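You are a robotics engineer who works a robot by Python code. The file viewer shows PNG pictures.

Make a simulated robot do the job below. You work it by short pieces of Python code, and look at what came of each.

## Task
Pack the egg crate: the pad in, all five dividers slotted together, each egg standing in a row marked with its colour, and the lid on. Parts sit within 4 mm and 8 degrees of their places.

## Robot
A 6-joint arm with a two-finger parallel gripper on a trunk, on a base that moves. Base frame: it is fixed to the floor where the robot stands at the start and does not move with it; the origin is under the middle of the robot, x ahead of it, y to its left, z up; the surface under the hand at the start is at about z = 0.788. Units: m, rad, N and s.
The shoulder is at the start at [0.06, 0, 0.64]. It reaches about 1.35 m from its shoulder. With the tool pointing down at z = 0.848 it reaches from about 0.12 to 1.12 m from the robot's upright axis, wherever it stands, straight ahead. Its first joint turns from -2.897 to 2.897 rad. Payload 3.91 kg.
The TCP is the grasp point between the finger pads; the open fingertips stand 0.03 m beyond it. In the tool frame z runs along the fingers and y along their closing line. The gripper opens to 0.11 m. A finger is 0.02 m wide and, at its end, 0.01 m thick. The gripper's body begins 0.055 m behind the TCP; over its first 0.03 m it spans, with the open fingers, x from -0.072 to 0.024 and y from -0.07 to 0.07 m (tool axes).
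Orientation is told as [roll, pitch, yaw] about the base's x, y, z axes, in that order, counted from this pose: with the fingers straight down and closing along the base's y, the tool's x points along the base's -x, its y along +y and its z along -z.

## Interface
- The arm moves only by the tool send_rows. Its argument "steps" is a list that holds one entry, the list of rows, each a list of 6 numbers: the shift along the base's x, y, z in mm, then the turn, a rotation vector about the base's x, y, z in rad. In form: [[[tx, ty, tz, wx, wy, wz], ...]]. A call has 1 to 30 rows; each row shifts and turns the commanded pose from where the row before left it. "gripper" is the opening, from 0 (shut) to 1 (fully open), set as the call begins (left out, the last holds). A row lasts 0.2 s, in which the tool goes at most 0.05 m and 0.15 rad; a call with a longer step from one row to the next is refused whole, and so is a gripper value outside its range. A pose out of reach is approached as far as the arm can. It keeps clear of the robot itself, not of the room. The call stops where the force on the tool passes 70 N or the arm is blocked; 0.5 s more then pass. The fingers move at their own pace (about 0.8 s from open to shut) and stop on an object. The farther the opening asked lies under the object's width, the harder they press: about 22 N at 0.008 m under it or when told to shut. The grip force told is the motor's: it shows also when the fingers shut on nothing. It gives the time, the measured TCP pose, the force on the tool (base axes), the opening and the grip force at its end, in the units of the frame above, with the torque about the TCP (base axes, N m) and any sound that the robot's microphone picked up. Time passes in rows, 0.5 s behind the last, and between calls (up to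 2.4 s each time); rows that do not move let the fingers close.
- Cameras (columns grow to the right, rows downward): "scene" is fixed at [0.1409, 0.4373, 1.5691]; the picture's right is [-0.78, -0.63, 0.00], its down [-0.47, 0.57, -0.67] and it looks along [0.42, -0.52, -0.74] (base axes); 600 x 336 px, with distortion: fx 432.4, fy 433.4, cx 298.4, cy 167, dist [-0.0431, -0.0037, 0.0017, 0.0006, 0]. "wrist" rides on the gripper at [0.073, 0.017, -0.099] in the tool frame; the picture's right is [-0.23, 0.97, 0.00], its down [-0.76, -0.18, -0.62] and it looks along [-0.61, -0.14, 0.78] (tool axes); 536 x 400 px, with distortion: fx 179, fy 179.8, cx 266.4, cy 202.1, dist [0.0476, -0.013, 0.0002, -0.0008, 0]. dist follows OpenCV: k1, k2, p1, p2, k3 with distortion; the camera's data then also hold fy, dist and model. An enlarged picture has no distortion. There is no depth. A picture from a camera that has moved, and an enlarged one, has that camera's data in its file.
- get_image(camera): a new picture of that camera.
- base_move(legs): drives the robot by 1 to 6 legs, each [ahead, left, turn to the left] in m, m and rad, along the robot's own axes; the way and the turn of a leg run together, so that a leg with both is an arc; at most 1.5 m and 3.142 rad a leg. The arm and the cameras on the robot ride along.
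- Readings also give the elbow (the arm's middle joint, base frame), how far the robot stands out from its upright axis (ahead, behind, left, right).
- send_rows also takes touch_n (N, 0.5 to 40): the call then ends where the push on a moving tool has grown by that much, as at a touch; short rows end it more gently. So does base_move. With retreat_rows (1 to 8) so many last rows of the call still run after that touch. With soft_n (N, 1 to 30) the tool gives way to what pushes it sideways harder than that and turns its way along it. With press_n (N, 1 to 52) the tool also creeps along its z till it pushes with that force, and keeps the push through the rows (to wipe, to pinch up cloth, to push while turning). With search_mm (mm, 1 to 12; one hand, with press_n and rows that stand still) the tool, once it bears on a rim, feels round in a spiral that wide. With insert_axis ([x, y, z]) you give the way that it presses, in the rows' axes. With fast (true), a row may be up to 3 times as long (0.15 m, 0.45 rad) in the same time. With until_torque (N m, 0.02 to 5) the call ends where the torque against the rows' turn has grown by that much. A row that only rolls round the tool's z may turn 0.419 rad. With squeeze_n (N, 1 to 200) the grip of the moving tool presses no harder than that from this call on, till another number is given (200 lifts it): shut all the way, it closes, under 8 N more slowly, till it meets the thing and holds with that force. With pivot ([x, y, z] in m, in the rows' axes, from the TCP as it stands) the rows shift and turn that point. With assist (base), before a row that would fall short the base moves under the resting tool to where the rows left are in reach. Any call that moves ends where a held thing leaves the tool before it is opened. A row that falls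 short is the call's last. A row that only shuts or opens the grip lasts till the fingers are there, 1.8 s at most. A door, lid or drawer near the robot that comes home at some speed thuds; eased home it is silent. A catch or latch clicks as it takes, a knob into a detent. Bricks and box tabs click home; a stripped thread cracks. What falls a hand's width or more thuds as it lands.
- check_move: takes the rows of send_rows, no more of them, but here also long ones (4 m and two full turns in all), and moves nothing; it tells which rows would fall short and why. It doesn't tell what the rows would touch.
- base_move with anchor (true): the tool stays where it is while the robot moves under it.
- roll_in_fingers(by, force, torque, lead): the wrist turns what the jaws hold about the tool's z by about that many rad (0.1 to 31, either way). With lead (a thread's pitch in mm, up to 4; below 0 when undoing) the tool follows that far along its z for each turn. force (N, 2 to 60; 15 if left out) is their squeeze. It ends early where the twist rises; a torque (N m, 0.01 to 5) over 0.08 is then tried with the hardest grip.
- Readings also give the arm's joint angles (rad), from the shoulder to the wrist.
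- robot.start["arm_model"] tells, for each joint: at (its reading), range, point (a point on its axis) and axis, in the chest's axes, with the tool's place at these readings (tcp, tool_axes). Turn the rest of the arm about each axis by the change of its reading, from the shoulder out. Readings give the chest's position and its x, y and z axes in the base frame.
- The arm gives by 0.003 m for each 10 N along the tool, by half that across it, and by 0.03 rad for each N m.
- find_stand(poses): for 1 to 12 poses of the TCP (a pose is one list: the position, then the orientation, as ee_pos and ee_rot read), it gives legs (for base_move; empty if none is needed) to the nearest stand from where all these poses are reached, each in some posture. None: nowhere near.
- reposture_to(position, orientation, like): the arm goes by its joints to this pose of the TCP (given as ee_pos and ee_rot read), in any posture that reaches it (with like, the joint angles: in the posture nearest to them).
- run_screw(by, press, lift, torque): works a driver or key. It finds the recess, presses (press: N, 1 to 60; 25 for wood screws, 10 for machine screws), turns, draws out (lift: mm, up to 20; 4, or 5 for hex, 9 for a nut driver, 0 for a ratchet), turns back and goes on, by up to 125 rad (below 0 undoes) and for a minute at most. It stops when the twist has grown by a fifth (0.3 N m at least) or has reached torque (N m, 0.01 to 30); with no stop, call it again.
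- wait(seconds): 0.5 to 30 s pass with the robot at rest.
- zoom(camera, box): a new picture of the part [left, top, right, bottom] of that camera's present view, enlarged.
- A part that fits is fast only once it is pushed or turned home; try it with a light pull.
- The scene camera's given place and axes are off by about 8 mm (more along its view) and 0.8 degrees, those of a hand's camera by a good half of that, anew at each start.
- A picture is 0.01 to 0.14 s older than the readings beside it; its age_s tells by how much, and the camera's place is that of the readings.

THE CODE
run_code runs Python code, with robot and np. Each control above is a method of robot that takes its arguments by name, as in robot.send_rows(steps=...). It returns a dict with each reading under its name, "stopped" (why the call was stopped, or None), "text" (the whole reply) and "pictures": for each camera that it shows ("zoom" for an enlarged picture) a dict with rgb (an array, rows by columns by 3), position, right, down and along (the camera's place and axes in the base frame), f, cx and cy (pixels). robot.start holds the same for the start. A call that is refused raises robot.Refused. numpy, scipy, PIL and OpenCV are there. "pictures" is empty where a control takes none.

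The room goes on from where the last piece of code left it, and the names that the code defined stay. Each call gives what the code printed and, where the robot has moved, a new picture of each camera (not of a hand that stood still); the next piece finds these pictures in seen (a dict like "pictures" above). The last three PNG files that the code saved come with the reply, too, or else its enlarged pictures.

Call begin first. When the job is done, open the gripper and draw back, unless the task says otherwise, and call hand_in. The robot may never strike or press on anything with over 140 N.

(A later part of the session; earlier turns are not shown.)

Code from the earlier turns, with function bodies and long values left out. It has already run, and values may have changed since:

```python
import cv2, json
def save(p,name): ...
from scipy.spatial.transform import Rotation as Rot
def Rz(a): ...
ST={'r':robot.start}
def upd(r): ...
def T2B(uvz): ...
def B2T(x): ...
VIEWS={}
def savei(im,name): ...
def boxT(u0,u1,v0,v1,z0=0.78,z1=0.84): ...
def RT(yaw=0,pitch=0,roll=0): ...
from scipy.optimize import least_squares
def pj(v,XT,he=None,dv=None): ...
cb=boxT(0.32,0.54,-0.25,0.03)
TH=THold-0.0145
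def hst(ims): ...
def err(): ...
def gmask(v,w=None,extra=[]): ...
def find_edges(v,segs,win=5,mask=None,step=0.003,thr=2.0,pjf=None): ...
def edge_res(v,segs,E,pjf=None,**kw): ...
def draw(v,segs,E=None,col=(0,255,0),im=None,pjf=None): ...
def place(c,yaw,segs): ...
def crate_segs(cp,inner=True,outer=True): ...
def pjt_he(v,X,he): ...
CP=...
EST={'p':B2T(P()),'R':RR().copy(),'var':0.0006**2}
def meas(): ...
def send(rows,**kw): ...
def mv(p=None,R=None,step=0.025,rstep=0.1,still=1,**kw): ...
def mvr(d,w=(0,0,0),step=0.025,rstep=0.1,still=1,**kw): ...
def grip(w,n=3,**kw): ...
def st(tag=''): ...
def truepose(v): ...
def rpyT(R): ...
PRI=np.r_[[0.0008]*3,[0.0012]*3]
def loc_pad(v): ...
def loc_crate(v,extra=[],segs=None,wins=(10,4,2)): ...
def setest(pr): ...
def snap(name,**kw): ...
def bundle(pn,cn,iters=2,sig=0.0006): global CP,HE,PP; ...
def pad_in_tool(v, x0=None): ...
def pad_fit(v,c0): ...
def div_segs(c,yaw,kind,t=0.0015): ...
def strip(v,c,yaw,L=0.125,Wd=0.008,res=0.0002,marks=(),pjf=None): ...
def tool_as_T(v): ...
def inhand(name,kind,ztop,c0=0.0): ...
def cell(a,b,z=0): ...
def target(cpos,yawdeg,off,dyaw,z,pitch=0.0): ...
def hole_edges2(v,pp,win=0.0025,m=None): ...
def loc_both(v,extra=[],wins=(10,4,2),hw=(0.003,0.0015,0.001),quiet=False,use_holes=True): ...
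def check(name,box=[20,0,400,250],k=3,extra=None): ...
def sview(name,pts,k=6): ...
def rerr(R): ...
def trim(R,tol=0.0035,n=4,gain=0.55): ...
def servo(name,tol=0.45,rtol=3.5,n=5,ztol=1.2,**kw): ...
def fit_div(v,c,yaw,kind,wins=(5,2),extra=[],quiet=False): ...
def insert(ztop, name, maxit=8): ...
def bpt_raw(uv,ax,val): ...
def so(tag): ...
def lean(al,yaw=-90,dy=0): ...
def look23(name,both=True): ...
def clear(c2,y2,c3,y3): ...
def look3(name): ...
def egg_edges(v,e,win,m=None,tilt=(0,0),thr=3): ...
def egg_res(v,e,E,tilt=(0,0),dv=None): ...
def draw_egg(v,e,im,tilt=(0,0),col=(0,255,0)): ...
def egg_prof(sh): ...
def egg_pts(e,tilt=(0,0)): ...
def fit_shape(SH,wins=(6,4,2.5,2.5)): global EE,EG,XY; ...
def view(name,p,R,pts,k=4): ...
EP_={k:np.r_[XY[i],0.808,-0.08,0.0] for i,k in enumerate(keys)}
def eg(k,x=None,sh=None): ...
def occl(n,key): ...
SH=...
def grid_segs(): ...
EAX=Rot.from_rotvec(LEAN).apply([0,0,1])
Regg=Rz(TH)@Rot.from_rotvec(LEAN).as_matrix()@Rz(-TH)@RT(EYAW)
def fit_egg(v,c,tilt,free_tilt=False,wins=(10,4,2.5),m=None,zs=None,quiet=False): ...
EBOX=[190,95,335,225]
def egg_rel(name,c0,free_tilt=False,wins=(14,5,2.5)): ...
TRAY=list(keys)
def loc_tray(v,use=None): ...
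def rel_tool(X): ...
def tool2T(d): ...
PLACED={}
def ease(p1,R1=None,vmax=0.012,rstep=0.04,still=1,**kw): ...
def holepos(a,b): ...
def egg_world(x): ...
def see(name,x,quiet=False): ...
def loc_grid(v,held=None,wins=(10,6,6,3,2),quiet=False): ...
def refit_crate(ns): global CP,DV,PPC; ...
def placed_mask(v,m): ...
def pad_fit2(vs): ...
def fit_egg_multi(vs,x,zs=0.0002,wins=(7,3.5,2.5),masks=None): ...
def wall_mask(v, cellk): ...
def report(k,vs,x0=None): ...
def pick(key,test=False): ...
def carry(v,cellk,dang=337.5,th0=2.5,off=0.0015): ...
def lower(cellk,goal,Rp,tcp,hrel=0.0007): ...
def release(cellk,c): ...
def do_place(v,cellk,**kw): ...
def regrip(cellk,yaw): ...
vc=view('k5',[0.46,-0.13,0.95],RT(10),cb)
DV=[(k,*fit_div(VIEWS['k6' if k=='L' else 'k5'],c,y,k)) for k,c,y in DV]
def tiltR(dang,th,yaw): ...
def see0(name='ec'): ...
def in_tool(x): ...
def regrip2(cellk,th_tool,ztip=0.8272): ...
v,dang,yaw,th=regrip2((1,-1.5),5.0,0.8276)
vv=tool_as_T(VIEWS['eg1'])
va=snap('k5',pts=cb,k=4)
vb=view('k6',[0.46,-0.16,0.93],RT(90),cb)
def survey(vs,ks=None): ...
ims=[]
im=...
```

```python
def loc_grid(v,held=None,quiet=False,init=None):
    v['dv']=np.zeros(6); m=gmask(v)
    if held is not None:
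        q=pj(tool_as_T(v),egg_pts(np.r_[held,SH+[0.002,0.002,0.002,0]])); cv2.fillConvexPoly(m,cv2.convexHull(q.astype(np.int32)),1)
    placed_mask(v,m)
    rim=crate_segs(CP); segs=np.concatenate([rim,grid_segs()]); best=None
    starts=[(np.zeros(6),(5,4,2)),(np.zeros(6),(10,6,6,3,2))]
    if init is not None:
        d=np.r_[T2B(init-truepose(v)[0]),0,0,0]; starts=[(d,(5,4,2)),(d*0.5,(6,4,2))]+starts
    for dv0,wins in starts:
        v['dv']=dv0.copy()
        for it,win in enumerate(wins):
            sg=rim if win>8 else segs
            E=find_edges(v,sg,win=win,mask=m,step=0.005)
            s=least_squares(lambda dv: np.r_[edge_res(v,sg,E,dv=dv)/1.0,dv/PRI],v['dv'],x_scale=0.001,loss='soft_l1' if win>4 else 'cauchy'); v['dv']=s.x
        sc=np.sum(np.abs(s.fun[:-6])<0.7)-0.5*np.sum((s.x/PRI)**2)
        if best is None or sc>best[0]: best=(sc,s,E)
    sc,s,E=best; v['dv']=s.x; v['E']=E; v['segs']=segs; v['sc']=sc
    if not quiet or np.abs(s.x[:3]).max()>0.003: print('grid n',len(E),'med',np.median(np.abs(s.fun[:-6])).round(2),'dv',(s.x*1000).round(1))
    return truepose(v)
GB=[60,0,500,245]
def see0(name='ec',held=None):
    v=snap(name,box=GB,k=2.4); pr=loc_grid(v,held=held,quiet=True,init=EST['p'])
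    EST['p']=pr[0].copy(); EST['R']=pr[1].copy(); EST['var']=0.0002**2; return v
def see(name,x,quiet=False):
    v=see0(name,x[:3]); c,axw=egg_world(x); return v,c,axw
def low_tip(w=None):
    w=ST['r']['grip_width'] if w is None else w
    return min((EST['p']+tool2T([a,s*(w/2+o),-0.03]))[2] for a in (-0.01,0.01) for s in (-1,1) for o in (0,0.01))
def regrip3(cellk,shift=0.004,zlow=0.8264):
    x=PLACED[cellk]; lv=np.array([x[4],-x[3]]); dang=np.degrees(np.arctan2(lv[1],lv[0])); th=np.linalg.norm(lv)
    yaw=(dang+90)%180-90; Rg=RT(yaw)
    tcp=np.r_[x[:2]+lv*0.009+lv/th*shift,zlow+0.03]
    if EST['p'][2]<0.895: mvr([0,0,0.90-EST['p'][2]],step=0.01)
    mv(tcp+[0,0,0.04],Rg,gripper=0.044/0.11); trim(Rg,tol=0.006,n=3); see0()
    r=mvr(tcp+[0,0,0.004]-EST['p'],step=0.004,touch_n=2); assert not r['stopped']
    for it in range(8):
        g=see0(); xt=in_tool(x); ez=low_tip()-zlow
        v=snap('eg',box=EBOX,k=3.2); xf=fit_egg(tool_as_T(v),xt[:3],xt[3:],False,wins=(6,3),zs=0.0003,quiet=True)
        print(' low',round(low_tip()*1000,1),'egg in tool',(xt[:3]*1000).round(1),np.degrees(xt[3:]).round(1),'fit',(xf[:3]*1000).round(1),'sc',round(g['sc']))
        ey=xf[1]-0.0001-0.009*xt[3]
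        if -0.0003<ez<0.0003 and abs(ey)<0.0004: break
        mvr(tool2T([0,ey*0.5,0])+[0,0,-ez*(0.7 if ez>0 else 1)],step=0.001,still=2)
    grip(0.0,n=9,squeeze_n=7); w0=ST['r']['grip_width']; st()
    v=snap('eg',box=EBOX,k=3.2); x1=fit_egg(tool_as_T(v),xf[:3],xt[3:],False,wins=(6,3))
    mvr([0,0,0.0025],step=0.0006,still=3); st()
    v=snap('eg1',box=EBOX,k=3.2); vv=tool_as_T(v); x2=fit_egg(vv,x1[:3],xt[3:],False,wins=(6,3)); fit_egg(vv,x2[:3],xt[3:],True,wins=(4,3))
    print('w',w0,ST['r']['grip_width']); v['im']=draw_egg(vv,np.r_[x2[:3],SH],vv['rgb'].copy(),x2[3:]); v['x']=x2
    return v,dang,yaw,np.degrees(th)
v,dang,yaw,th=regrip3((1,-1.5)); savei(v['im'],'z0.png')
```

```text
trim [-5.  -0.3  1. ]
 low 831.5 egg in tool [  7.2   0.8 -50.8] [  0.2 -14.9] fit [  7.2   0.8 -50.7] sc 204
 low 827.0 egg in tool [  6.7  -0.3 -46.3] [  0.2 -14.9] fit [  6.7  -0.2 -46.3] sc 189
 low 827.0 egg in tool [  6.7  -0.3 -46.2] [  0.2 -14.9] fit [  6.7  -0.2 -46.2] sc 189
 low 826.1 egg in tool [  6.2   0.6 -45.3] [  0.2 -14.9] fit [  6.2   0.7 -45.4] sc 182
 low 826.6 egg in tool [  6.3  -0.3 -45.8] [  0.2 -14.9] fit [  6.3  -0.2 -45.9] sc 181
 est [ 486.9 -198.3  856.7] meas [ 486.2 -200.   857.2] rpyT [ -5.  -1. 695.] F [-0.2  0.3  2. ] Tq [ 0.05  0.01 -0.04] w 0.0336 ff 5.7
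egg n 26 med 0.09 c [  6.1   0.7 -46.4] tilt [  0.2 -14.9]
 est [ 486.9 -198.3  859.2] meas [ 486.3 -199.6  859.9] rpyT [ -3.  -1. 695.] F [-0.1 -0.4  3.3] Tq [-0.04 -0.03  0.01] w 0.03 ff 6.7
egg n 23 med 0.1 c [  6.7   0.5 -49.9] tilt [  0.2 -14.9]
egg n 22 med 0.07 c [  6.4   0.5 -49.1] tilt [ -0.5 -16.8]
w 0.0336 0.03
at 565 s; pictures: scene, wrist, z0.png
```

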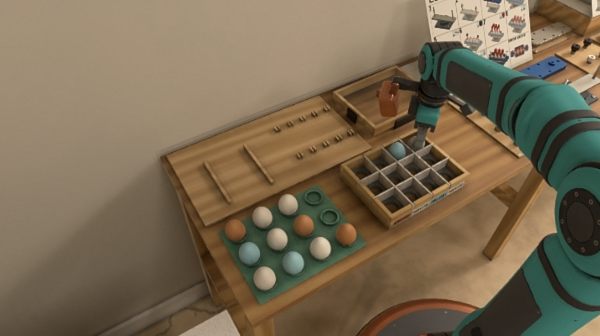

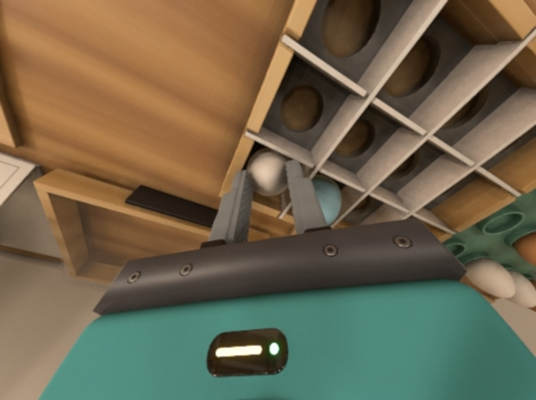

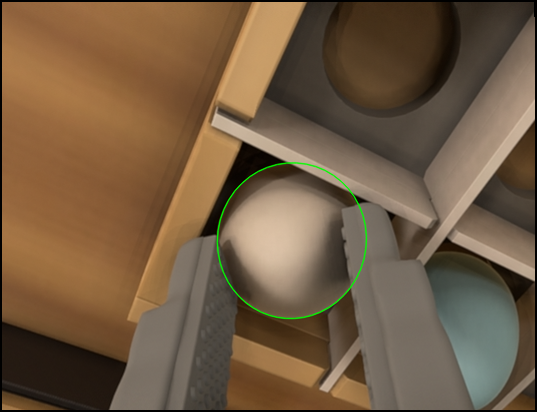

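```python
grip(0.044,n=4); upd(robot.wait(seconds=0.5))
def grab_here(cellk,sq,zlow=0.8263,lift=0.0025):
    x=PLACED[cellk]
    for it in range(8):
        g=see0(); xt=in_tool(x); ez=low_tip()-zlow
        v=snap('eg',box=EBOX,k=3.2); xf=fit_egg(tool_as_T(v),xt[:3],xt[3:],False,wins=(6,3),zs=0.0003,quiet=True)
        print(' low',round(low_tip()*1000,1),'egg in tool',(xt[:3]*1000).round(1),np.degrees(xt[3:]).round(1),'fit',(xf[:3]*1000).round(1),'sc',round(g['sc']))
        ey=xf[1]-0.0001-0.009*xt[3]
        if -0.0003<ez<0.0002 and abs(ey)<0.0005: break
        mvr(tool2T([0,ey*0.5,0])+[0,0,-ez*(0.7 if ez>0 else 1)],step=0.001,still=2)
    grip(0.0,n=12,squeeze_n=sq); w0=ST['r']['grip_width']; st()
    v=snap('eg',box=EBOX,k=3.2); x1=fit_egg(tool_as_T(v),xf[:3],xt[3:],False,wins=(6,3))
    mvr([0,0,lift],step=0.0006,still=4); st()
    v=snap('eg1',box=EBOX,k=3.2); vv=tool_as_T(v); x2=fit_egg(vv,x1[:3],xt[3:],False,wins=(6,3)); fit_egg(vv,x2[:3],xt[3:],True,wins=(4,3))
    print('w',w0,ST['r']['grip_width']); v['im']=draw_egg(vv,np.r_[x2[:3],SH],vv['rgb'].copy(),x2[3:]); v['x']=x2
    return v
v=grab_here((1,-1.5),2.5); savei(v['im'],'z0.png')
```

```text
low 830.3 egg in tool [  5.7   0.6 -49.4] [  0.  -14.6] fit [  5.9   1.1 -49.9] sc 191
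 low 827.7 egg in tool [  6.3  -0.8 -46.8] [  0.  -14.7] fit [  6.4  -0.2 -47.1] sc 183
 low 826.3 egg in tool [  6.9  -0.3 -45.4] [  0.  -14.6] fit [  6.8   0.3 -45.5] sc 187
 est [ 486.4 -198.9  856.4] meas [ 486.5 -200.1  856. ] rpyT [ -1.   3. 696.] F [ 0.  -0.1  1.2] Tq [0.04 0.   0.02] w 0.0349 ff 2.1
egg n 30 med 0.15 c [  7.1   0.3 -46.2] tilt [  0.  -14.6]
 est [ 486.4 -198.9  858.9] meas [ 486.3 -198.5  857.5] rpyT [ -4.  -1. 698.] F [-0.5  0.2  1.4] Tq [0.04 0.   0.  ] w 0.0326 ff 1.8
egg n 27 med 0.14 c [  6.3   0.5 -47.7] tilt [  0.  -14.6]
egg n 27 med 0.17 c [  5.4   1.  -45.1] tilt [  4.5 -22.4]
w 0.0349 0.0326
at 575 s; pictures: scene, wrist, z0.png
```

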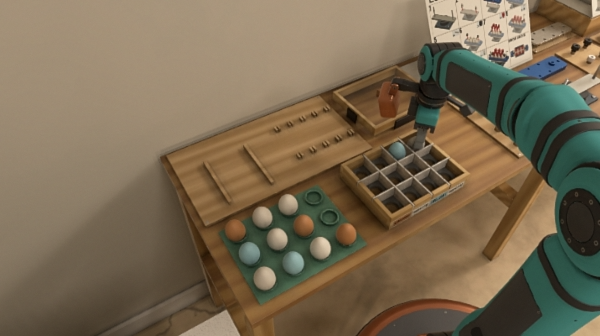

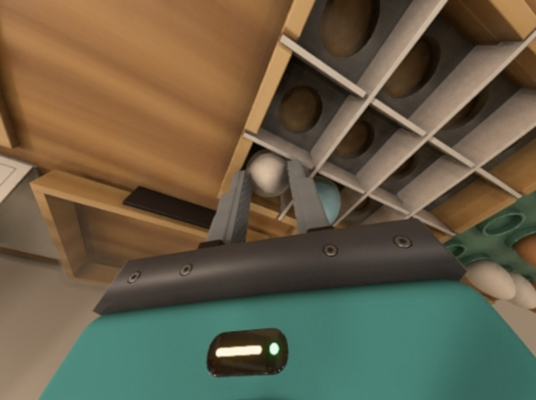

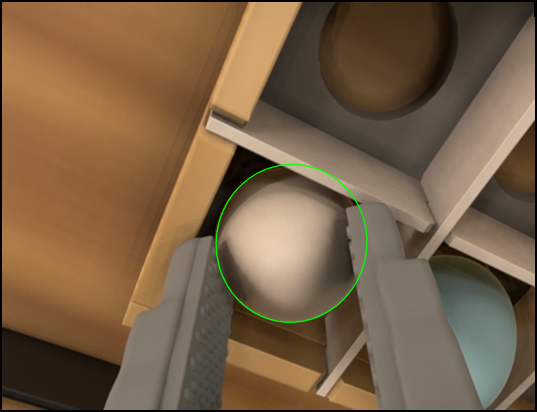

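```python
grip(0.044,n=4); mvr([0,0,0.03],step=0.005)
mv([0.48,-0.05,0.93],RT(0))
def Fz(t=1.5):
    upd(robot.wait(seconds=t)); return B2T(ST['r']['mean force']).round(2)
key=(2,1); C=EP_[key][:3]
mv(C+EAX*0.120,Regg,gripper=0.046/0.11); trim(Regg,tol=0.008,n=2)
mv(C+EAX*0.072,None,step=0.012); print('free',Fz())
def trial(Ht,sq=6):
    v=egg_rel('eg',rel_tool(C),True,wins=(14,5,2.5))
    for it in range(4):
        e=v['x'][:3]-[0,0.0001,-0.03-Ht-0.0005]
        if np.abs(e[:2]).max()<0.0006 and abs(e[2])<0.0005: break
        mvr(tool2T(e)*(0.85 if it else 0.97),step=0.004,still=2); v=egg_rel('eg',[0,0,-0.03-Ht],True)
    grip(0.0,n=8,squeeze_n=sq); f0=Fz(); w0=ST['r']['grip_width']
    mvr(EAX*0.003,step=0.0006,still=2); f1=Fz(); w1=ST['r']['grip_width']
    v2=egg_rel('eg',[0,0,-0.03-Ht],True)
    print('H',Ht,'w',w0,w1,'F',f0,f1,'ff',ST['r']['finger_force'])
    if abs(w1-w0)<0.0005: mvr(-EAX*0.003,step=0.0006,still=2)
    grip(0.046,n=4); return v2
v=trial(0.0155); v=trial(0.0175)
savei(v['im'],'z0.png')
```

```text
trim [-0.2  0.8 -0.4]
free [-0.01  0.07 -0.29]
egg n 58 med 0.12 c [  1.9   1.  -71.5] tilt [ 0.8 -0.4]
egg n 53 med 0.15 c [ -0.   -0.7 -47.5] tilt [1.  0.7]
egg n 53 med 0.14 c [  0.4  -0.3 -46.5] tilt [1.  1.4]
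egg n 52 med 0.15 c [ -0.4   0.  -45. ] tilt [1.  1.1]
egg n 53 med 0.13 c [ -0.3   0.6 -46.5] tilt [0.9 0.8]
egg n 39 med 0.06 c [ -0.1   0.2 -45.9] tilt [ 1.  -0.5]
H 0.0155 w 0.0342 0.0342 F [-0.1   0.09 -0.04] [-0.02 -0.1  -0.48] ff 6.0
egg n 53 med 0.11 c [ -0.2   0.7 -46.4] tilt [-0.1  0.6]
egg n 53 med 0.09 c [  0.3   0.3 -47.3] tilt [-0.1  0.5]
egg n 55 med 0.13 c [  0.8  -0.1 -48.1] tilt [-0.2  0.1]
egg n 54 med 0.14 c [  0.4   0.  -48.2] tilt [-0.1  0.4]
egg n 38 med 0.08 c [ -0.2  -0.  -48.1] tilt [ 0.1 -1.8]
H 0.0175 w 0.0318 0.0318 F [ 0.13 -0.25  0.21] [-0.11 -0.04 -0.47] ff 4.9
at 613 s; pictures: scene, wrist, z0.png
```

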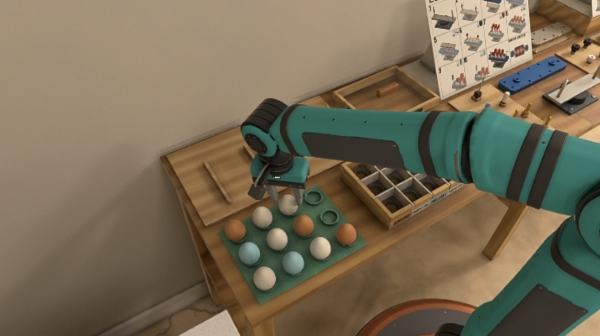

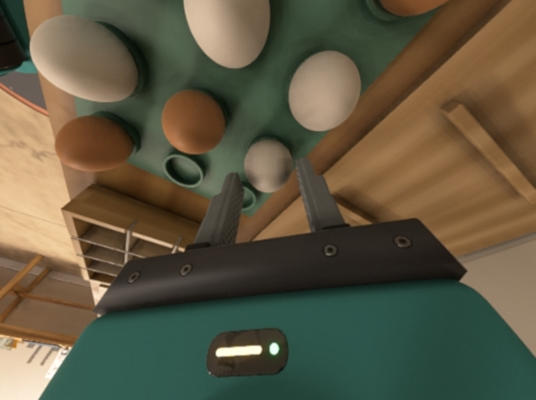

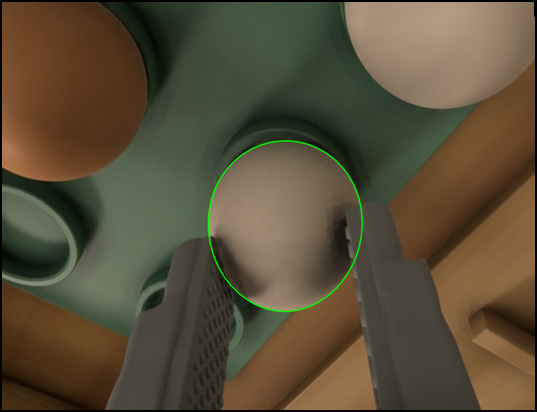

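```python
mvr([0,0,0.03],step=0.006)
v=snap('et',box=[20,0,430,225],k=2.5); use=[k for k in TRAY if k!=key]; setest(loc_tray(v,use))
x=fit_egg(v,EP_[key][:3],EP_[key][3:],True,zs=0.0002); EP_[key]=x; C=x[:3]
mv(C+[0,0.0015,0.075],RT(-90)); trim(RT(-90),tol=0.008,n=2)
def trial2(x,Ht,sq=6):
    for it in range(5):
        xt=in_tool(x) if it==0 else xf
        v=snap('eg',box=EBOX,k=3.2); xf=fit_egg(tool_as_T(v),xt[:3],in_tool(x)[3:],False,wins=(12,5,3))
        e=xf[:3]-[0.0015,0.0001,-0.03-Ht-0.0005]
        if np.abs(e[:2]).max()<0.0006 and abs(e[2])<0.0005: break
        d=e*(0.8 if it else 0.97); mvr(tool2T(d),step=0.004,still=2); xf[:3]-=d
    grip(0.0,n=8,squeeze_n=sq); f0=Fz(); w0=ST['r']['grip_width']
    mvr([0,0,0.003],step=0.0006,still=2); f1=Fz(); w1=ST['r']['grip_width']
    v=snap('eg',box=EBOX,k=3.2); vv=tool_as_T(v); xf=fit_egg(vv,xf[:3],xf[3:],True,wins=(12,5,3)); v['im']=draw_egg(vv,np.r_[xf[:3],SH],vv['rgb'].copy(),xf[3:])
    print('H',Ht,'w',w0,w1,'F',f0,f1,'ff',ST['r']['finger_force'])
    if abs(w1-w0)<0.0005: mvr([0,0,-0.003],step=0.0006,still=2)
    grip(0.046,n=4); return v
v=trial2(x,0.016); savei(v['im'],'z0.png')
```

```text
tray n 291 med 0.24 dv [ 0.6  1.   0.6  0.3  1.5 -1. ]
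true [501.  180.6 882.6] [ -99.6  -87.8 -780.4]
egg n 57 med 0.1 c [501.  174.6 805.8] tilt [-10.7  -1.7]
trim [ 1.  -5.   0.5]
egg n 60 med 0.16 c [  1.8  -0.6 -76.2] tilt [  1.4 -10.6]
egg n 54 med 0.1 c [  0.9  -0.  -47.3] tilt [  0.  -10.6]
egg n 53 med 0.07 c [  1.7   0.2 -47.1] tilt [ -0.2 -10.6]
egg n 53 med 0.09 c [  1.2  -0.  -46.1] tilt [ -0.1 -10.6]
egg n 38 med 0.07 c [  2.    0.4 -46.6] tilt [ -1.2 -10.8]
H 0.016 w 0.0339 0.0339 F [-0.69 -0.3   0.13] [ 0.07 -0.1  -0.49] ff 4.6
at 630 s; pictures: scene, wrist, z0.png
```

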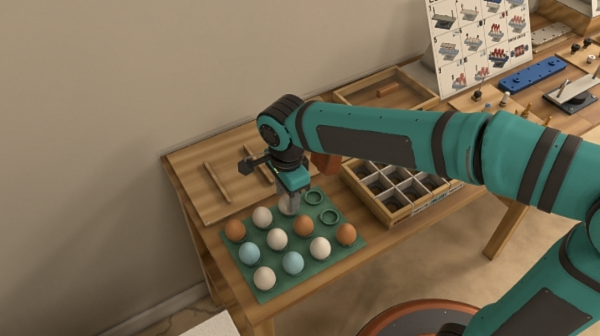

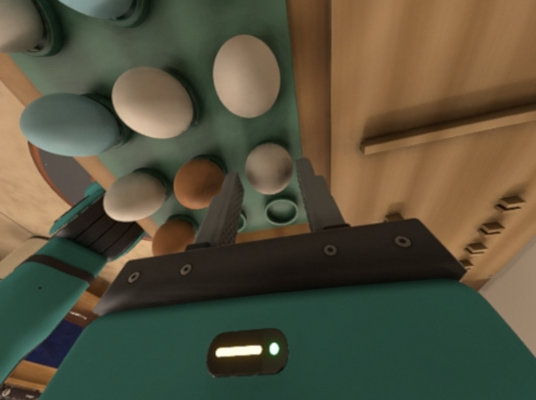

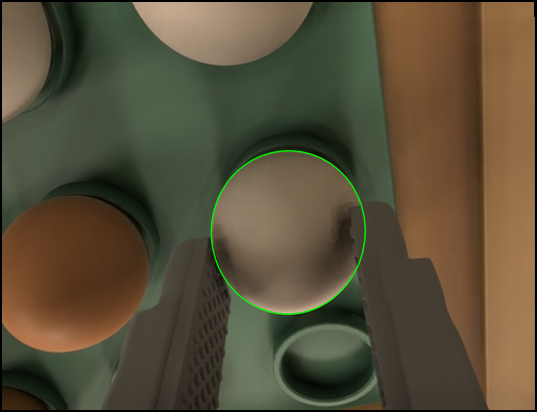

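```python
mvr([0,0,0.03],step=0.006)
v=snap('et',box=[20,0,430,225],k=2.5); setest(loc_tray(v,use))
EP_[key]=fit_egg(v,EP_[key][:3],EP_[key][3:],True,zs=0.0002)
mv([0.49,0.10,0.93],RT(-45)); 
def approach(cellk,shift=0.0,zlow=0.8265,yaw=None):
    x=PLACED[cellk]; lv=np.array([x[4],-x[3]]); dang=np.degrees(np.arctan2(lv[1],lv[0])); th=np.linalg.norm(lv)
    yaw=(dang+90)%180-90 if yaw is None else yaw; Rg=RT(yaw)
    tcp=np.r_[x[:2]+lv*0.009+lv/th*shift,zlow+0.03]
    if EST['p'][2]<0.895: mvr([0,0,0.90-EST['p'][2]],step=0.01)
    mv(np.r_[tcp[:2],max(0.90,EST['p'][2])],Rg,gripper=0.044/0.11); mv(tcp+[0,0,0.035]); trim(Rg,tol=0.006,n=3); see0()
    r=mvr(tcp+[0,0,0.004]-EST['p'],step=0.004,touch_n=2); assert not r['stopped']
    return centre(cellk,zlow),dang,yaw
def centre(cellk,zlow):
    x=PLACED[cellk]
    for it in range(8):
        g=see0(); xt=in_tool(x); ez=low_tip()-zlow
        v=snap('eg',box=EBOX,k=3.2); xf=fit_egg(tool_as_T(v),xt[:3],xt[3:],False,wins=(6,3),zs=0.0003,quiet=True)
        print(' low',round(low_tip()*1000,1),'egg in tool',(xt[:3]*1000).round(1),np.degrees(xt[3:]).round(1),'fit',(xf[:3]*1000).round(1),'sc',round(g['sc']))
        ey=xf[1]-0.0001-0.009*xt[3]
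        if -0.0002<ez<0.0006 and abs(ey)<0.0004: break
        mvr(tool2T([0,ey*0.5,0])+[0,0,-ez*(0.7 if ez>0 else 1)],step=0.001,still=2)
    return xf
xf,dang,yaw=approach((1,-0.5),zlow=0.8268)
grip(0.0,n=8,squeeze_n=5); print(Fz(),ST['r']['grip_width'],ST['r']['finger_force'])
v=snap('eg',box=EBOX,k=3.2); vv=tool_as_T(v); x1=fit_egg(vv,xf[:3],xf[3:],False,wins=(6,3)); savei(draw_egg(vv,np.r_[x1[:3],SH],vv['rgb'].copy(),x1[3:]),'z0.png')
```

```text
tray n 346 med 0.26 dv [ 0.3 -0.5  0.8  0.2  0.1  0. ]
true [500.4 176.5 881.5] [    1.2    -1.6 -1572.3]
egg n 59 med 0.07 c [500.9 174.5 805.6] tilt [-12.9   0.9]
trim [ 6.4 -2.9  0.4]
 low 831.6 egg in tool [ -2.   -0.1 -50.8] [0.1 7.9] fit [ -2.1  -0.3 -50.5] sc 253
 low 828.4 egg in tool [ -1.8  -0.1 -47.6] [0.1 8. ] fit [ -1.8  -0.1 -47.3] sc 239
 low 827.2 egg in tool [ -2.   -0.2 -46.5] [0.1 8. ] fit [ -2.1  -0.3 -46.1] sc 234
[ 0.04 -0.18  1.89] 0.0346 3.5
egg n 39 med 0.4 c [ -2.4   0.4 -45.5] tilt [1.2 8. ]
at 650 s; pictures: scene, wrist, z0.png
```

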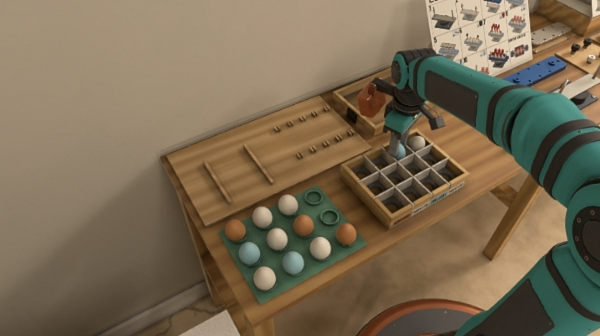

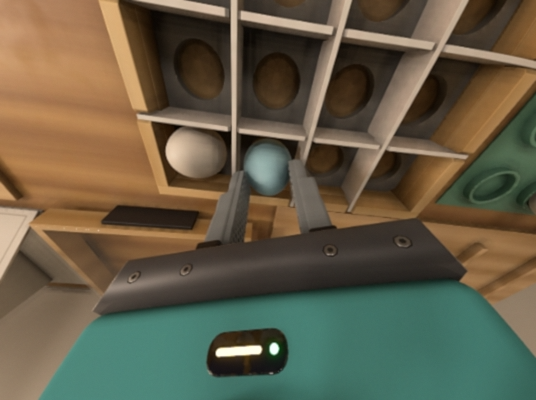

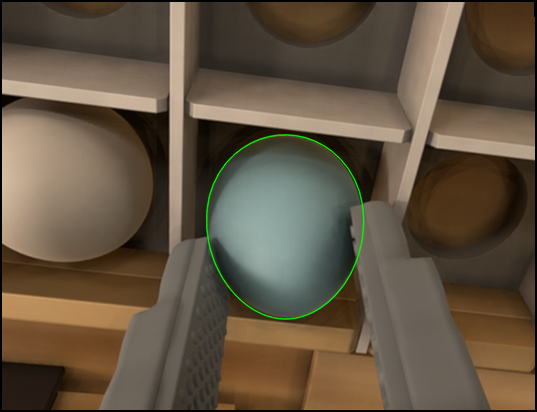

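```python
send([[0,0,4,0,0,0],[0]*6]); st(); print(Fz(),ST['r']['grip_width'],ST['r']['finger_force'])
v=snap('eg',box=EBOX,k=3.2); vv=tool_as_T(v); x1=fit_egg(vv,xf[:3],xf[3:],False,wins=(12,6,3)); savei(draw_egg(vv,np.r_[x1[:3],SH],vv['rgb'].copy(),x1[3:]),'z0.png')
print(ST['r']['text'])
```

```text
est [ 497.5 -135.4  861.3] meas [ 497.1 -136.1  859.6] rpyT [ -2.   1. 360.] F [0.2 0.4 0.5] Tq [0.04 0.   0.01] w 0.0319 ff 3.5
[0.09 0.4  0.59] 0.032 3.5
egg n 33 med 0.48 c [ -3.7  -0.4 -45. ] tilt [1.2 8. ]
t: 652.6
ee_pos: [0.4265, -0.2895, 0.8596]
ee_rot: [-0.002, 0.001, 0.031]
contact_force: [0.4, -0.7, 0.1]
mean force: [0.21, 0.35, 0.59]
wrist_torque: [0.02, 0.01, -0.01]
grip_width: 0.032
finger_force: 3.5
joint angles: [0.668, -0.178, 0.0, 2.138, -0.003, 1.178, -0.696]
elbow: [0.0149, 0.0369, 1.2299]
robot x, y, heading: [0.0008, 0.001, -0.001]
stands out: [0.547, 0.305, 0.305, 0.356]
chest position: [0.0604, -0.0, 0.6395]
chest axes: [[1.0, 0.0, -0.0018], [0.0, 1.0, 0.0007], [0.0018, -0.0007, 1.0]]
at 653 s; pictures: scene, wrist, z0.png
```

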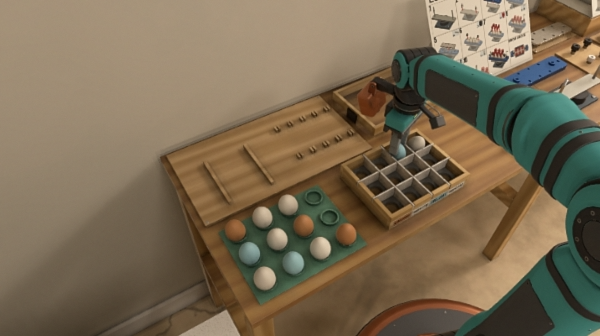

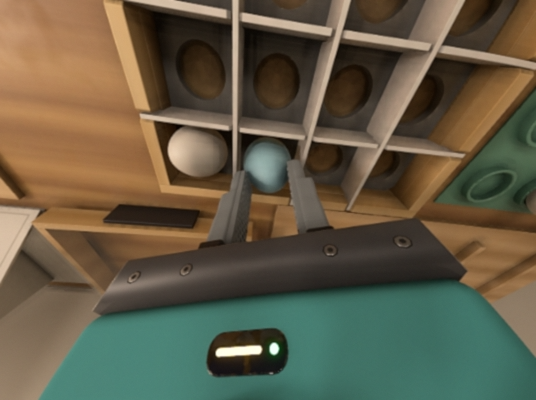

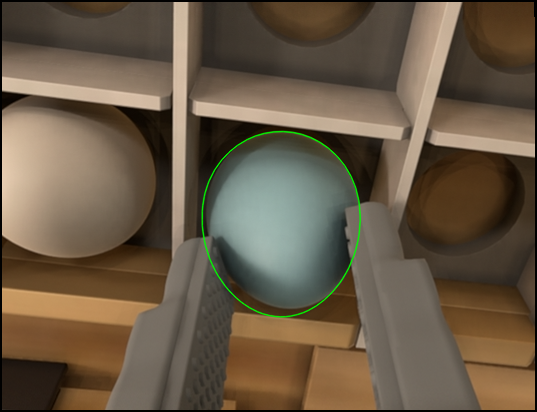

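```python
grip(0.046,n=4); mvr([0,0,0.035],step=0.005)
mv([0.50,-0.15,0.91],RT(0),gripper=1.0,still=3); upd(robot.wait(seconds=1))
BX=[170,60,360,200]
va=snap('cr0',box=GB,k=3); setest(loc_grid(va)); survey([va])
X0={k:x.copy() for k,x in PLACED.items()}
for rep in range(2):
    for i in range(2): upd(robot.wait(seconds=30))
    vb=snap('cr1',box=GB,k=3); loc_grid(vb)
    for k in PLACED: report(k,[vb])
a=cv2.cvtColor(va['rgb'],cv2.COLOR_RGB2GRAY); b=cv2.cvtColor(vb['rgb'],cv2.COLOR_RGB2GRAY)
savei(np.clip(128+4*(a.astype(int)-b),0,255).astype(np.uint8),'z0.png')
```

```text
grid n 330 med 0.24 dv [ 0.4 -0.3 -0.7 -0.4  0.8  1.6]
true [ 500.3 -149.6  910. ] [-2.1  3.2  2.3]
(1, -1.5) n [53] med 0.06 off [-1.7 -1.8] lean(u,v) [-16.2 -10.6] |lean| 19.3 z 810.5
(1, -0.5) n [58] med 0.23 off [1.7 2.6] lean(u,v) [ 3.9 16.5] |lean| 16.9 z 810.6
grid n 328 med 0.24 dv [ 0.4 -0.3 -0.8 -0.4  0.8  1.5]
(1, -1.5) n [53] med 0.06 off [-1.7 -1.8] lean(u,v) [-16.2 -10.5] |lean| 19.3 z 810.5
(1, -0.5) n [58] med 0.2 off [1.7 2.6] lean(u,v) [ 3.9 16.5] |lean| 16.9 z 810.6
grid n 328 med 0.24 dv [ 0.4 -0.3 -0.8 -0.4  0.8  1.6]
(1, -1.5) n [53] med 0.06 off [-1.7 -1.8] lean(u,v) [-16.2 -10.6] |lean| 19.3 z 810.5
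(1, -0.5) n [58] med 0.22 off [1.7 2.6] lean(u,v) [ 4.  16.4] |lean| 16.9 z 810.5
at 779 s; pictures: scene, wrist, z0.png
```

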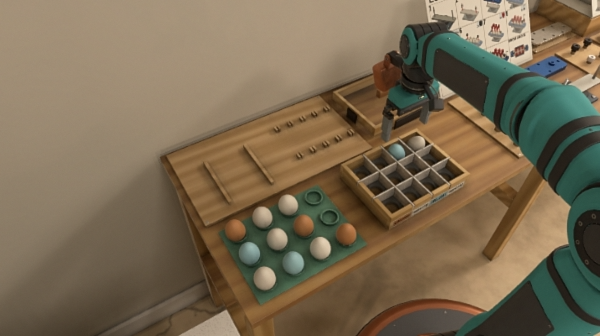

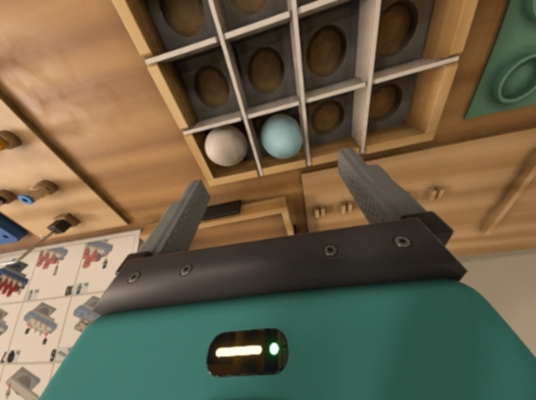

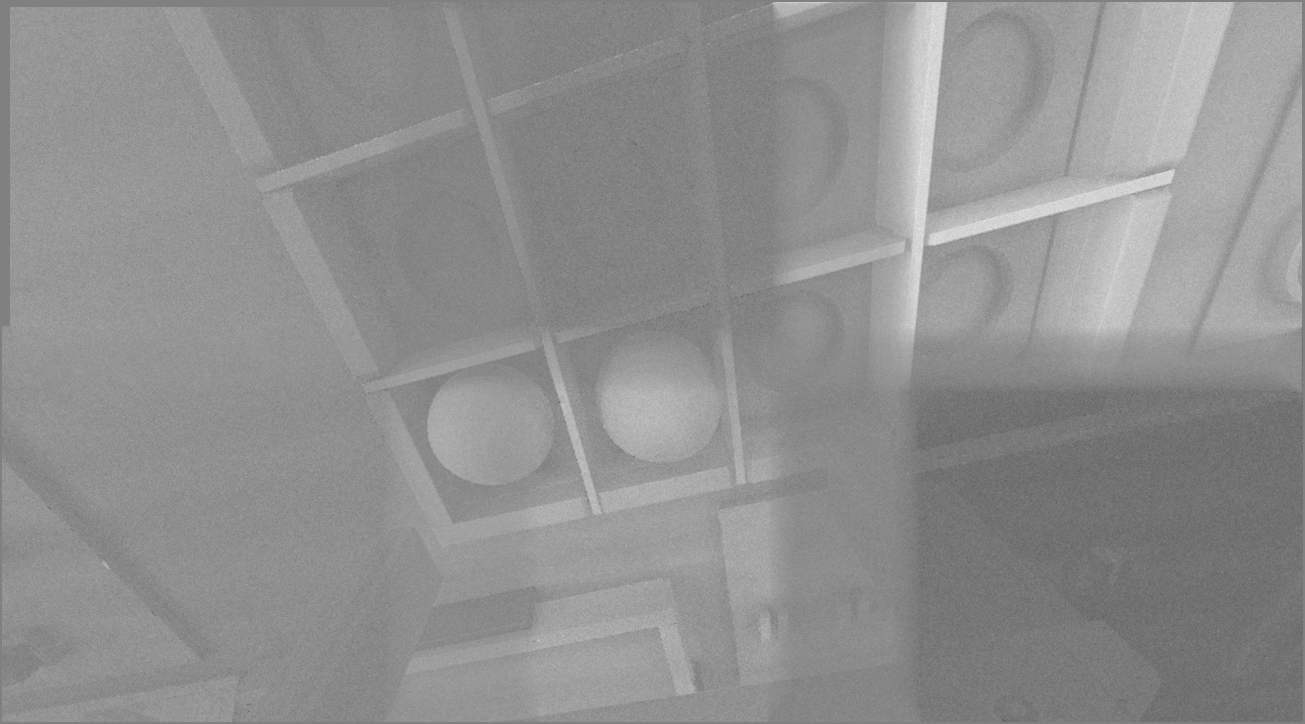

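```python
vb=view('k6',[0.47,-0.17,0.92],RT(80),cb); setest(loc_grid(vb)); survey([VIEWS['cr1'],vb]); PPC=pad_fit2([VIEWS['cr1'],vb])
xf,dang,yaw=approach((1,-0.5),zlow=0.8264); print(dang,yaw,Fz(0.6))
r=send([[0.]*6]*5+[[0,0,14,0,0,0]]+[[0.]*6]*3,gripper=0.0,squeeze_n=6); st()
print(Fz(1.0),ST['r']['grip_width'],ST['r']['finger_force'])
v=snap('eg',box=EBOX,k=3.2); vv=tool_as_T(v); x1=fit_egg(vv,xf[:3],xf[3:],True,wins=(14,6,3)); savei(draw_egg(vv,np.r_[x1[:3],SH],vv['rgb'].copy(),x1[3:]),'z0.png')
```

```text
grid n 332 med 0.28 dv [-0.3 -1.2  0.2  1.7  0.1  0.1]
true [ 469.7 -170.6  920. ] [   0.6   -2.6 1393.9]
(1, -1.5) n [53, 56] med 0.16 off [-1.8 -1.8] lean(u,v) [-16.  -10.2] |lean| 19.0 z 810.6
(1, -0.5) n [58, 50] med 0.2 off [1.7 2.6] lean(u,v) [ 4.4 16.5] |lean| 17.0 z 810.0
pad n 105 med 0.06 rel crate [  0.9  -0.5 -29.8   6.4]
trim [-3.4 -1.2  0.9]
 low 829.6 egg in tool [ -2.2   1.7 -49.6] [-0.1 16.6] fit [ -2.3   1.6 -49.3] sc 240
 low 827.0 egg in tool [ -1.6   1.4 -47.1] [-0.1 16.7] fit [ -1.7   1.3 -46.8] sc 224
 low 827.0 egg in tool [ -1.6   1.4 -47.1] [-0.1 16.7] fit [ -1.7   1.3 -46.8] sc 224
 low 826.6 egg in tool [ -1.4   0.3 -46.6] [ 0.  16.7] fit [ -1.5   0.3 -46.2] sc 224
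74.98565040841444 74.98565040841444 [0.36 0.3  1.86]
   >> stopped in row 8 the held thing left the tool; the commanded pose is now the measured one
STOP stopped in row 8: the held thing left the tool; the commanded pose is now the measured one
 est [ 493.9 -133.5  867.3] meas [ 493.9 -133.5  867.3] rpyT [   1.    1. 1310.] F [-0.1  0.   0.2] Tq [ 0.03 -0.01 -0.02] w 0.0244 ff 0.0
[0.32 0.11 4.82] 0.0179 4.2
egg n 21 med 0.51 c [ -8.9   2.7 -23. ] tilt [-11.6  -5.2]
at 796 s; pictures: scene, wrist, z0.png
```

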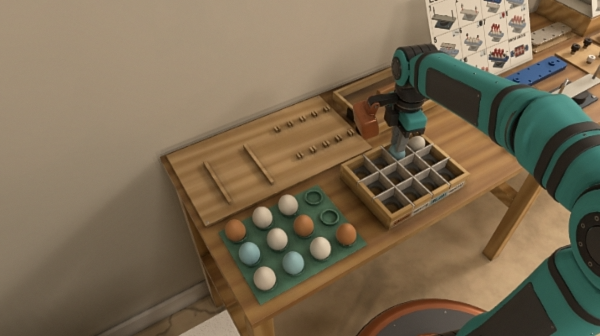

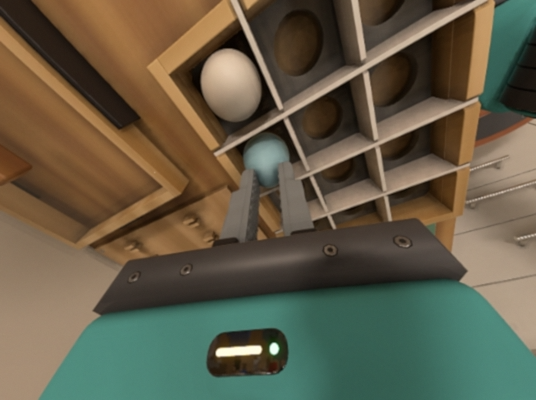

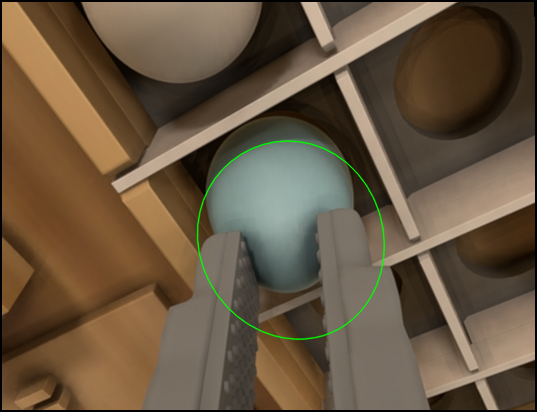

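```python
grip(0.046,n=4); mvr([0,0,0.03],step=0.006)
vb=view('k6',[0.47,-0.17,0.92],RT(80),cb); setest(loc_grid(vb))
mv([0.50,-0.15,0.91],RT(0),gripper=1.0,still=3); va=snap('cr0',box=GB,k=3); setest(loc_grid(va)); survey([va,vb]); PPC=pad_fit2([va,vb])
z=snap('zz',pts=T2B([[0.46,-0.225,0.81],[0.52,-0.105,0.85],[0.46,-0.105,0.81],[0.52,-0.225,0.85]]),k=6); save(z,'z0.png')
sv=snap('s2',pts=boxT(0.46,0.53,-0.23,-0.10,0.81,0.85),k=6,cam='scene'); save(sv,'z1.png')
```

```text
grid n 328 med 0.27 dv [ 0.4 -0.4  0.9  1.   0.3 -0.3]
true [ 470.2 -168.1  919.7] [   7.1   -4.1 1394.8]
grid n 330 med 0.24 dv [ 0.2  0.1  0.6 -0.   1.4  1.6]
true [ 499.3 -151.1  910.7] [-2.5  3.2  2.8]
(1, -1.5) n [53, 60] med 0.13 off [-1.7 -1.8] lean(u,v) [-16.  -10.2] |lean| 19.0 z 810.6
(1, -0.5) n [58, 43] med 0.17 off [2.4 1.2] lean(u,v) [-0.7 14.6] |lean| 14.6 z 810.1
pad n 106 med 0.05600000000000001 rel crate [  1.   -0.5 -29.8   5.7]
at 806 s; pictures: scene, wrist, z0.png, z1.png
```

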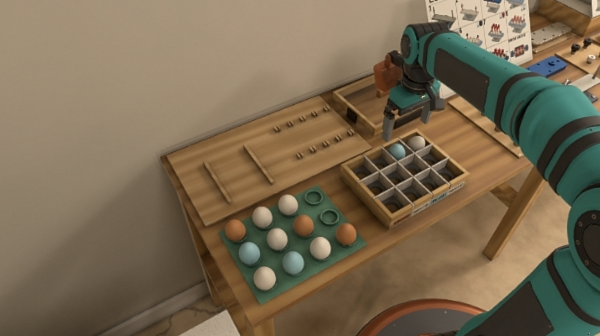

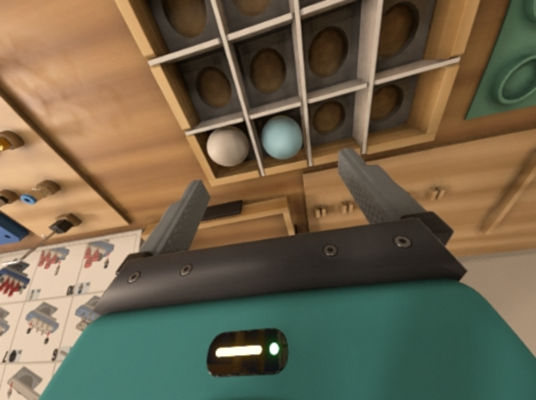

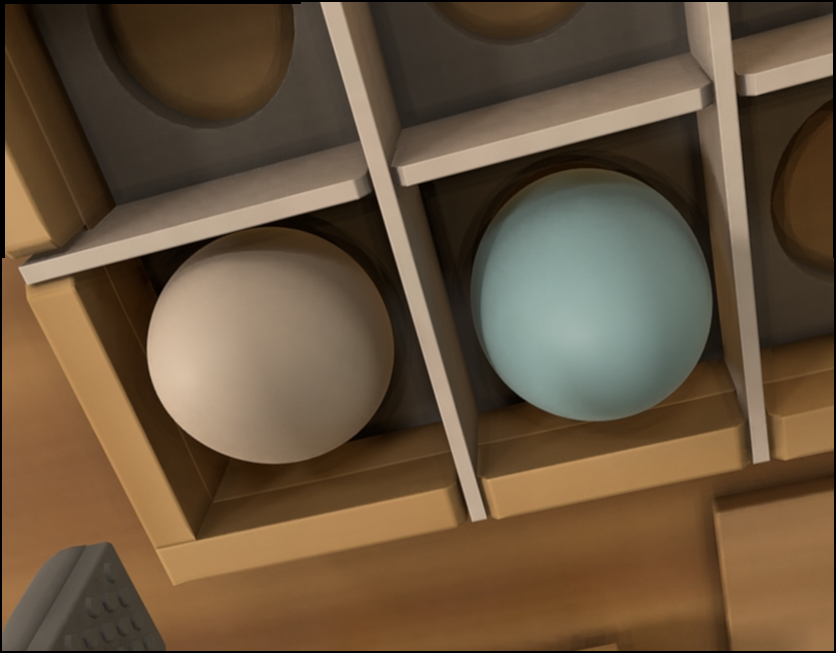

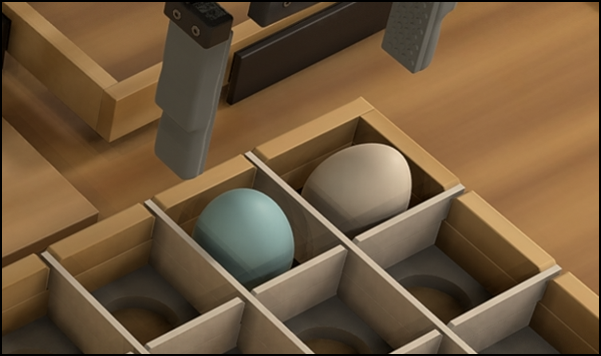

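```python
def egg_state(k,x):
    hp=holepos(*k); lv=np.array([x[4],-x[3]]); S=(x[:2]-hp[:2])-0.004*lv; U=S-0.0195*lv
    return S,U,lv
def track(k,zs=0.001,name='tr'):
    x=PLACED[k]; g=see0(); 
    v=snap(name,box=[200,105,330,205],k=4); v['dv']=g['dv'].copy()
    m=wall_mask(v,k); cand=[]
    for sh in (0,1,2):
        x0=x.copy()
        if sh: 
            dd=track.d*0.0012*sh; x0[:2]+=dd*0.55; x0[4]+=dd[0]/0.04; x0[3]-=dd[1]/0.04
        xx,n,med=fit_egg_multi([v],x0,zs=zs,wins=(9,4,2.5),masks=[m]); cand.append((sum(n)/(med+0.3),xx,n,med))
    _,x,n,med=max(cand,key=lambda c:c[0]); PLACED[k]=x; S,U,lv=egg_state(k,x)
    print('  n',n,'med',round(med,2),'S',(S*1000).round(1),'U',(U*1000).round(1),'lean',np.degrees(lv).round(1),'z',round(x[2]*1000,1),'tool',((EST['p'][:2]-holepos(*k)[:2])*1000).round(1),'low',round(low_tip()*1000,1),'F',B2T(ST['r'].get('mean force',ST['r']['contact_force'])).round(1))
    v['im']=draw_egg(v,np.r_[x[:3],SH],v['rgb'].copy(),x[3:]); return v
def extent(x,d,z):
    Q=egg_pts(np.r_[x[:3],SH],x[3:5]); Q=Q[Q[:,2]>z-0.0008]; return (Q[:,:2]@d).min(),(Q[:,:2]@d).max()
def fork(k,dang,w=0.043,ztip=0.8290):
    d=np.array([np.cos(np.radians(dang)),np.sin(np.radians(dang))]); track.d=d; yaw=(dang+180)%180-90
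    x=PLACED[k]; lo,hi=extent(x,d,ztip-0.001); n=np.array([-d[1],d[0]]); hp=holepos(*k)
    c=d*(lo+hi)/2+n*(n@hp[:2]); tcp=np.r_[c,ztip+0.03]; print('yaw',yaw,'width',hi-lo)
    if EST['p'][2]<0.895: mvr([0,0,0.90-EST['p'][2]],step=0.01)
    mv(np.r_[c,0.90],RT(yaw),gripper=w/0.11); trim(RT(yaw),tol=0.006,n=3); see0()
    r=mvr(tcp+[0,0,0.003]-EST['p'],step=0.004,touch_n=2); assert not r['stopped']
    see0(); mvr((tcp-EST['p'])*0.9,step=0.001,still=2)
    return d
k=(1,-0.5); S,U,lv=egg_state(k,PLACED[k]); print(S,U,np.degrees(np.arctan2(U[1],U[0])))
d=fork(k,-61); ims=[track(k)['im']]
for i in range(4):
    mvr(np.r_[d*0.002,0],step=0.0007,still=3); ims.append(track(k)['im'])
savei(hst([ims[0],ims[2],ims[4]]),'z0.png')
```

```text
[0.0024 0.0002] [ 0.0026 -0.0047] -61.09975831150667
yaw 29 width 0.03581946673656122
trim [-0.4 -1.4 -2.5]
  n [46] med 0.16 S [2.4 0.3] U [ 2.5 -4.5] lean [-0.3 14.3] z 810.3 tool [-1.6  1.5] low 828.9 F [-0.1  0.2 -0.6]
  n [50] med 0.2 S [2.3 0.3] U [ 2.7 -4.5] lean [-1.3 14.1] z 810.9 tool [-0.3  0. ] low 829.6 F [ 0.3 -0.  -0. ]
  n [49] med 0.19 S [2.2 0.3] U [ 2.7 -4.5] lean [-1.5 14.1] z 810.9 tool [ 0.7 -2.3] low 829.3 F [-0.  -0.3  0. ]
  n [48] med 0.15 S [ 2.2 -0.6] U [ 2.7 -4.5] lean [-1.5 11.5] z 811.1 tool [ 1.7 -4.2] low 829.2 F [-0.3  0.1  0.2]
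  n [48] med 0.17 S [ 2.1 -1.6] U [ 2.8 -4.5] lean [-1.9  8.5] z 811.4 tool [ 2.9 -5.3] low 829.2 F [-0.5  0.1  0.4]
at 819 s; pictures: scene, wrist, z0.png
```

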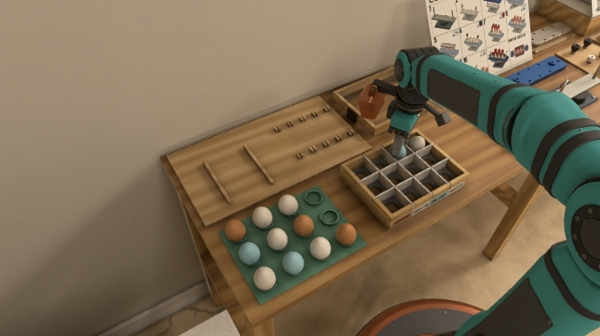

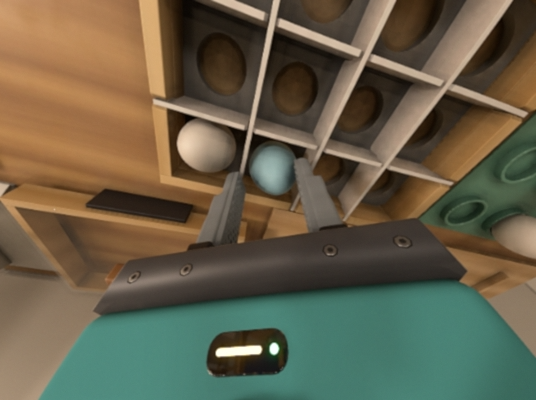

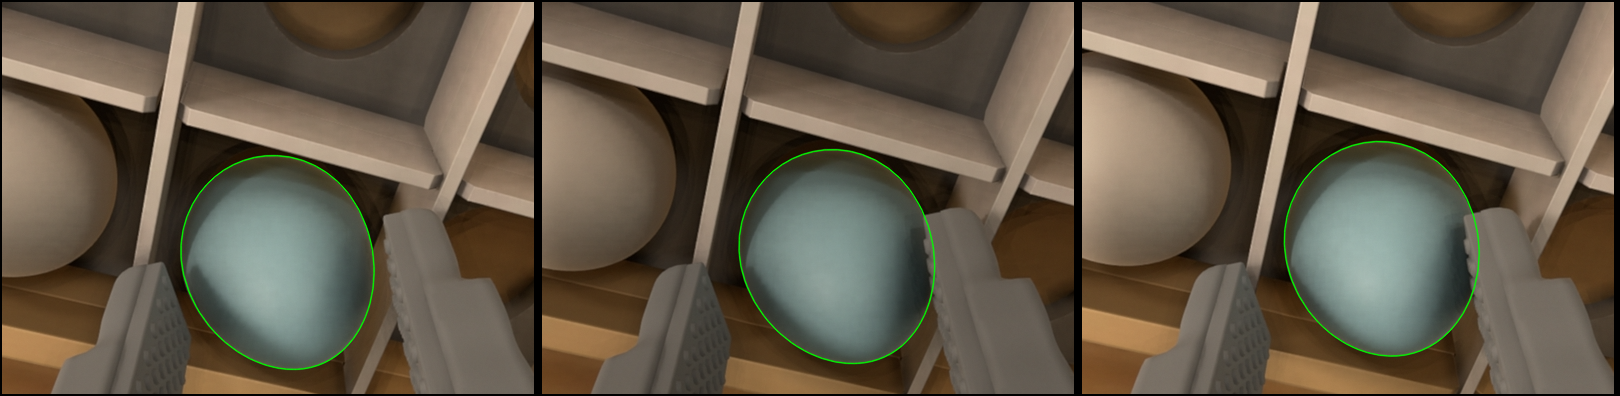

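```python
ims=[]
for i in range(3):
    mvr(np.r_[d*0.0015,0],step=0.0005,still=4); ims.append(track(k)['im']); pad_fit2([VIEWS['ec']]); print('   dv',(VIEWS['ec']['dv']*1000).round(1))
savei(hst(ims),'z0.png')
```

```text
n [48] med 0.23 S [ 2.2 -2.3] U [ 2.8 -4.9] lean [-1.9  7.6] z 811.7 tool [ 3.1 -6.4] low 829.8 F [-1.2  1.5  1.3]
pad n 46 med 0.068 rel crate [  1.2  -0.8 -29.8   3.3]
   dv [-0.8  1.5 -0.5 -4.3  2.7  3.6]
  n [48] med 0.24 S [ 2.1 -2.5] U [ 2.6 -4.6] lean [-1.4  6.4] z 811.8 tool [ 3.2 -7.2] low 830.3 F [-1.6  1.4  1.4]
pad n 45 med 0.06999999999999999 rel crate [  1.2  -0.8 -29.8   3.6]
   dv [ 0.4  0.9  1.3 -4.   2.2  3.4]
  n [48] med 0.23 S [ 2.2 -2.7] U [ 2.4 -4.4] lean [-0.6  5.1] z 811.8 tool [ 3.6 -8.4] low 830.8 F [-2.8  3.1  4.2]
pad n 43 med 0.074 rel crate [  1.2  -0.9 -29.8   3.3]
   dv [ 0.5  1.8 -0.2 -4.7  1.   3.3]
at 824 s; pictures: scene, wrist, z0.png
```

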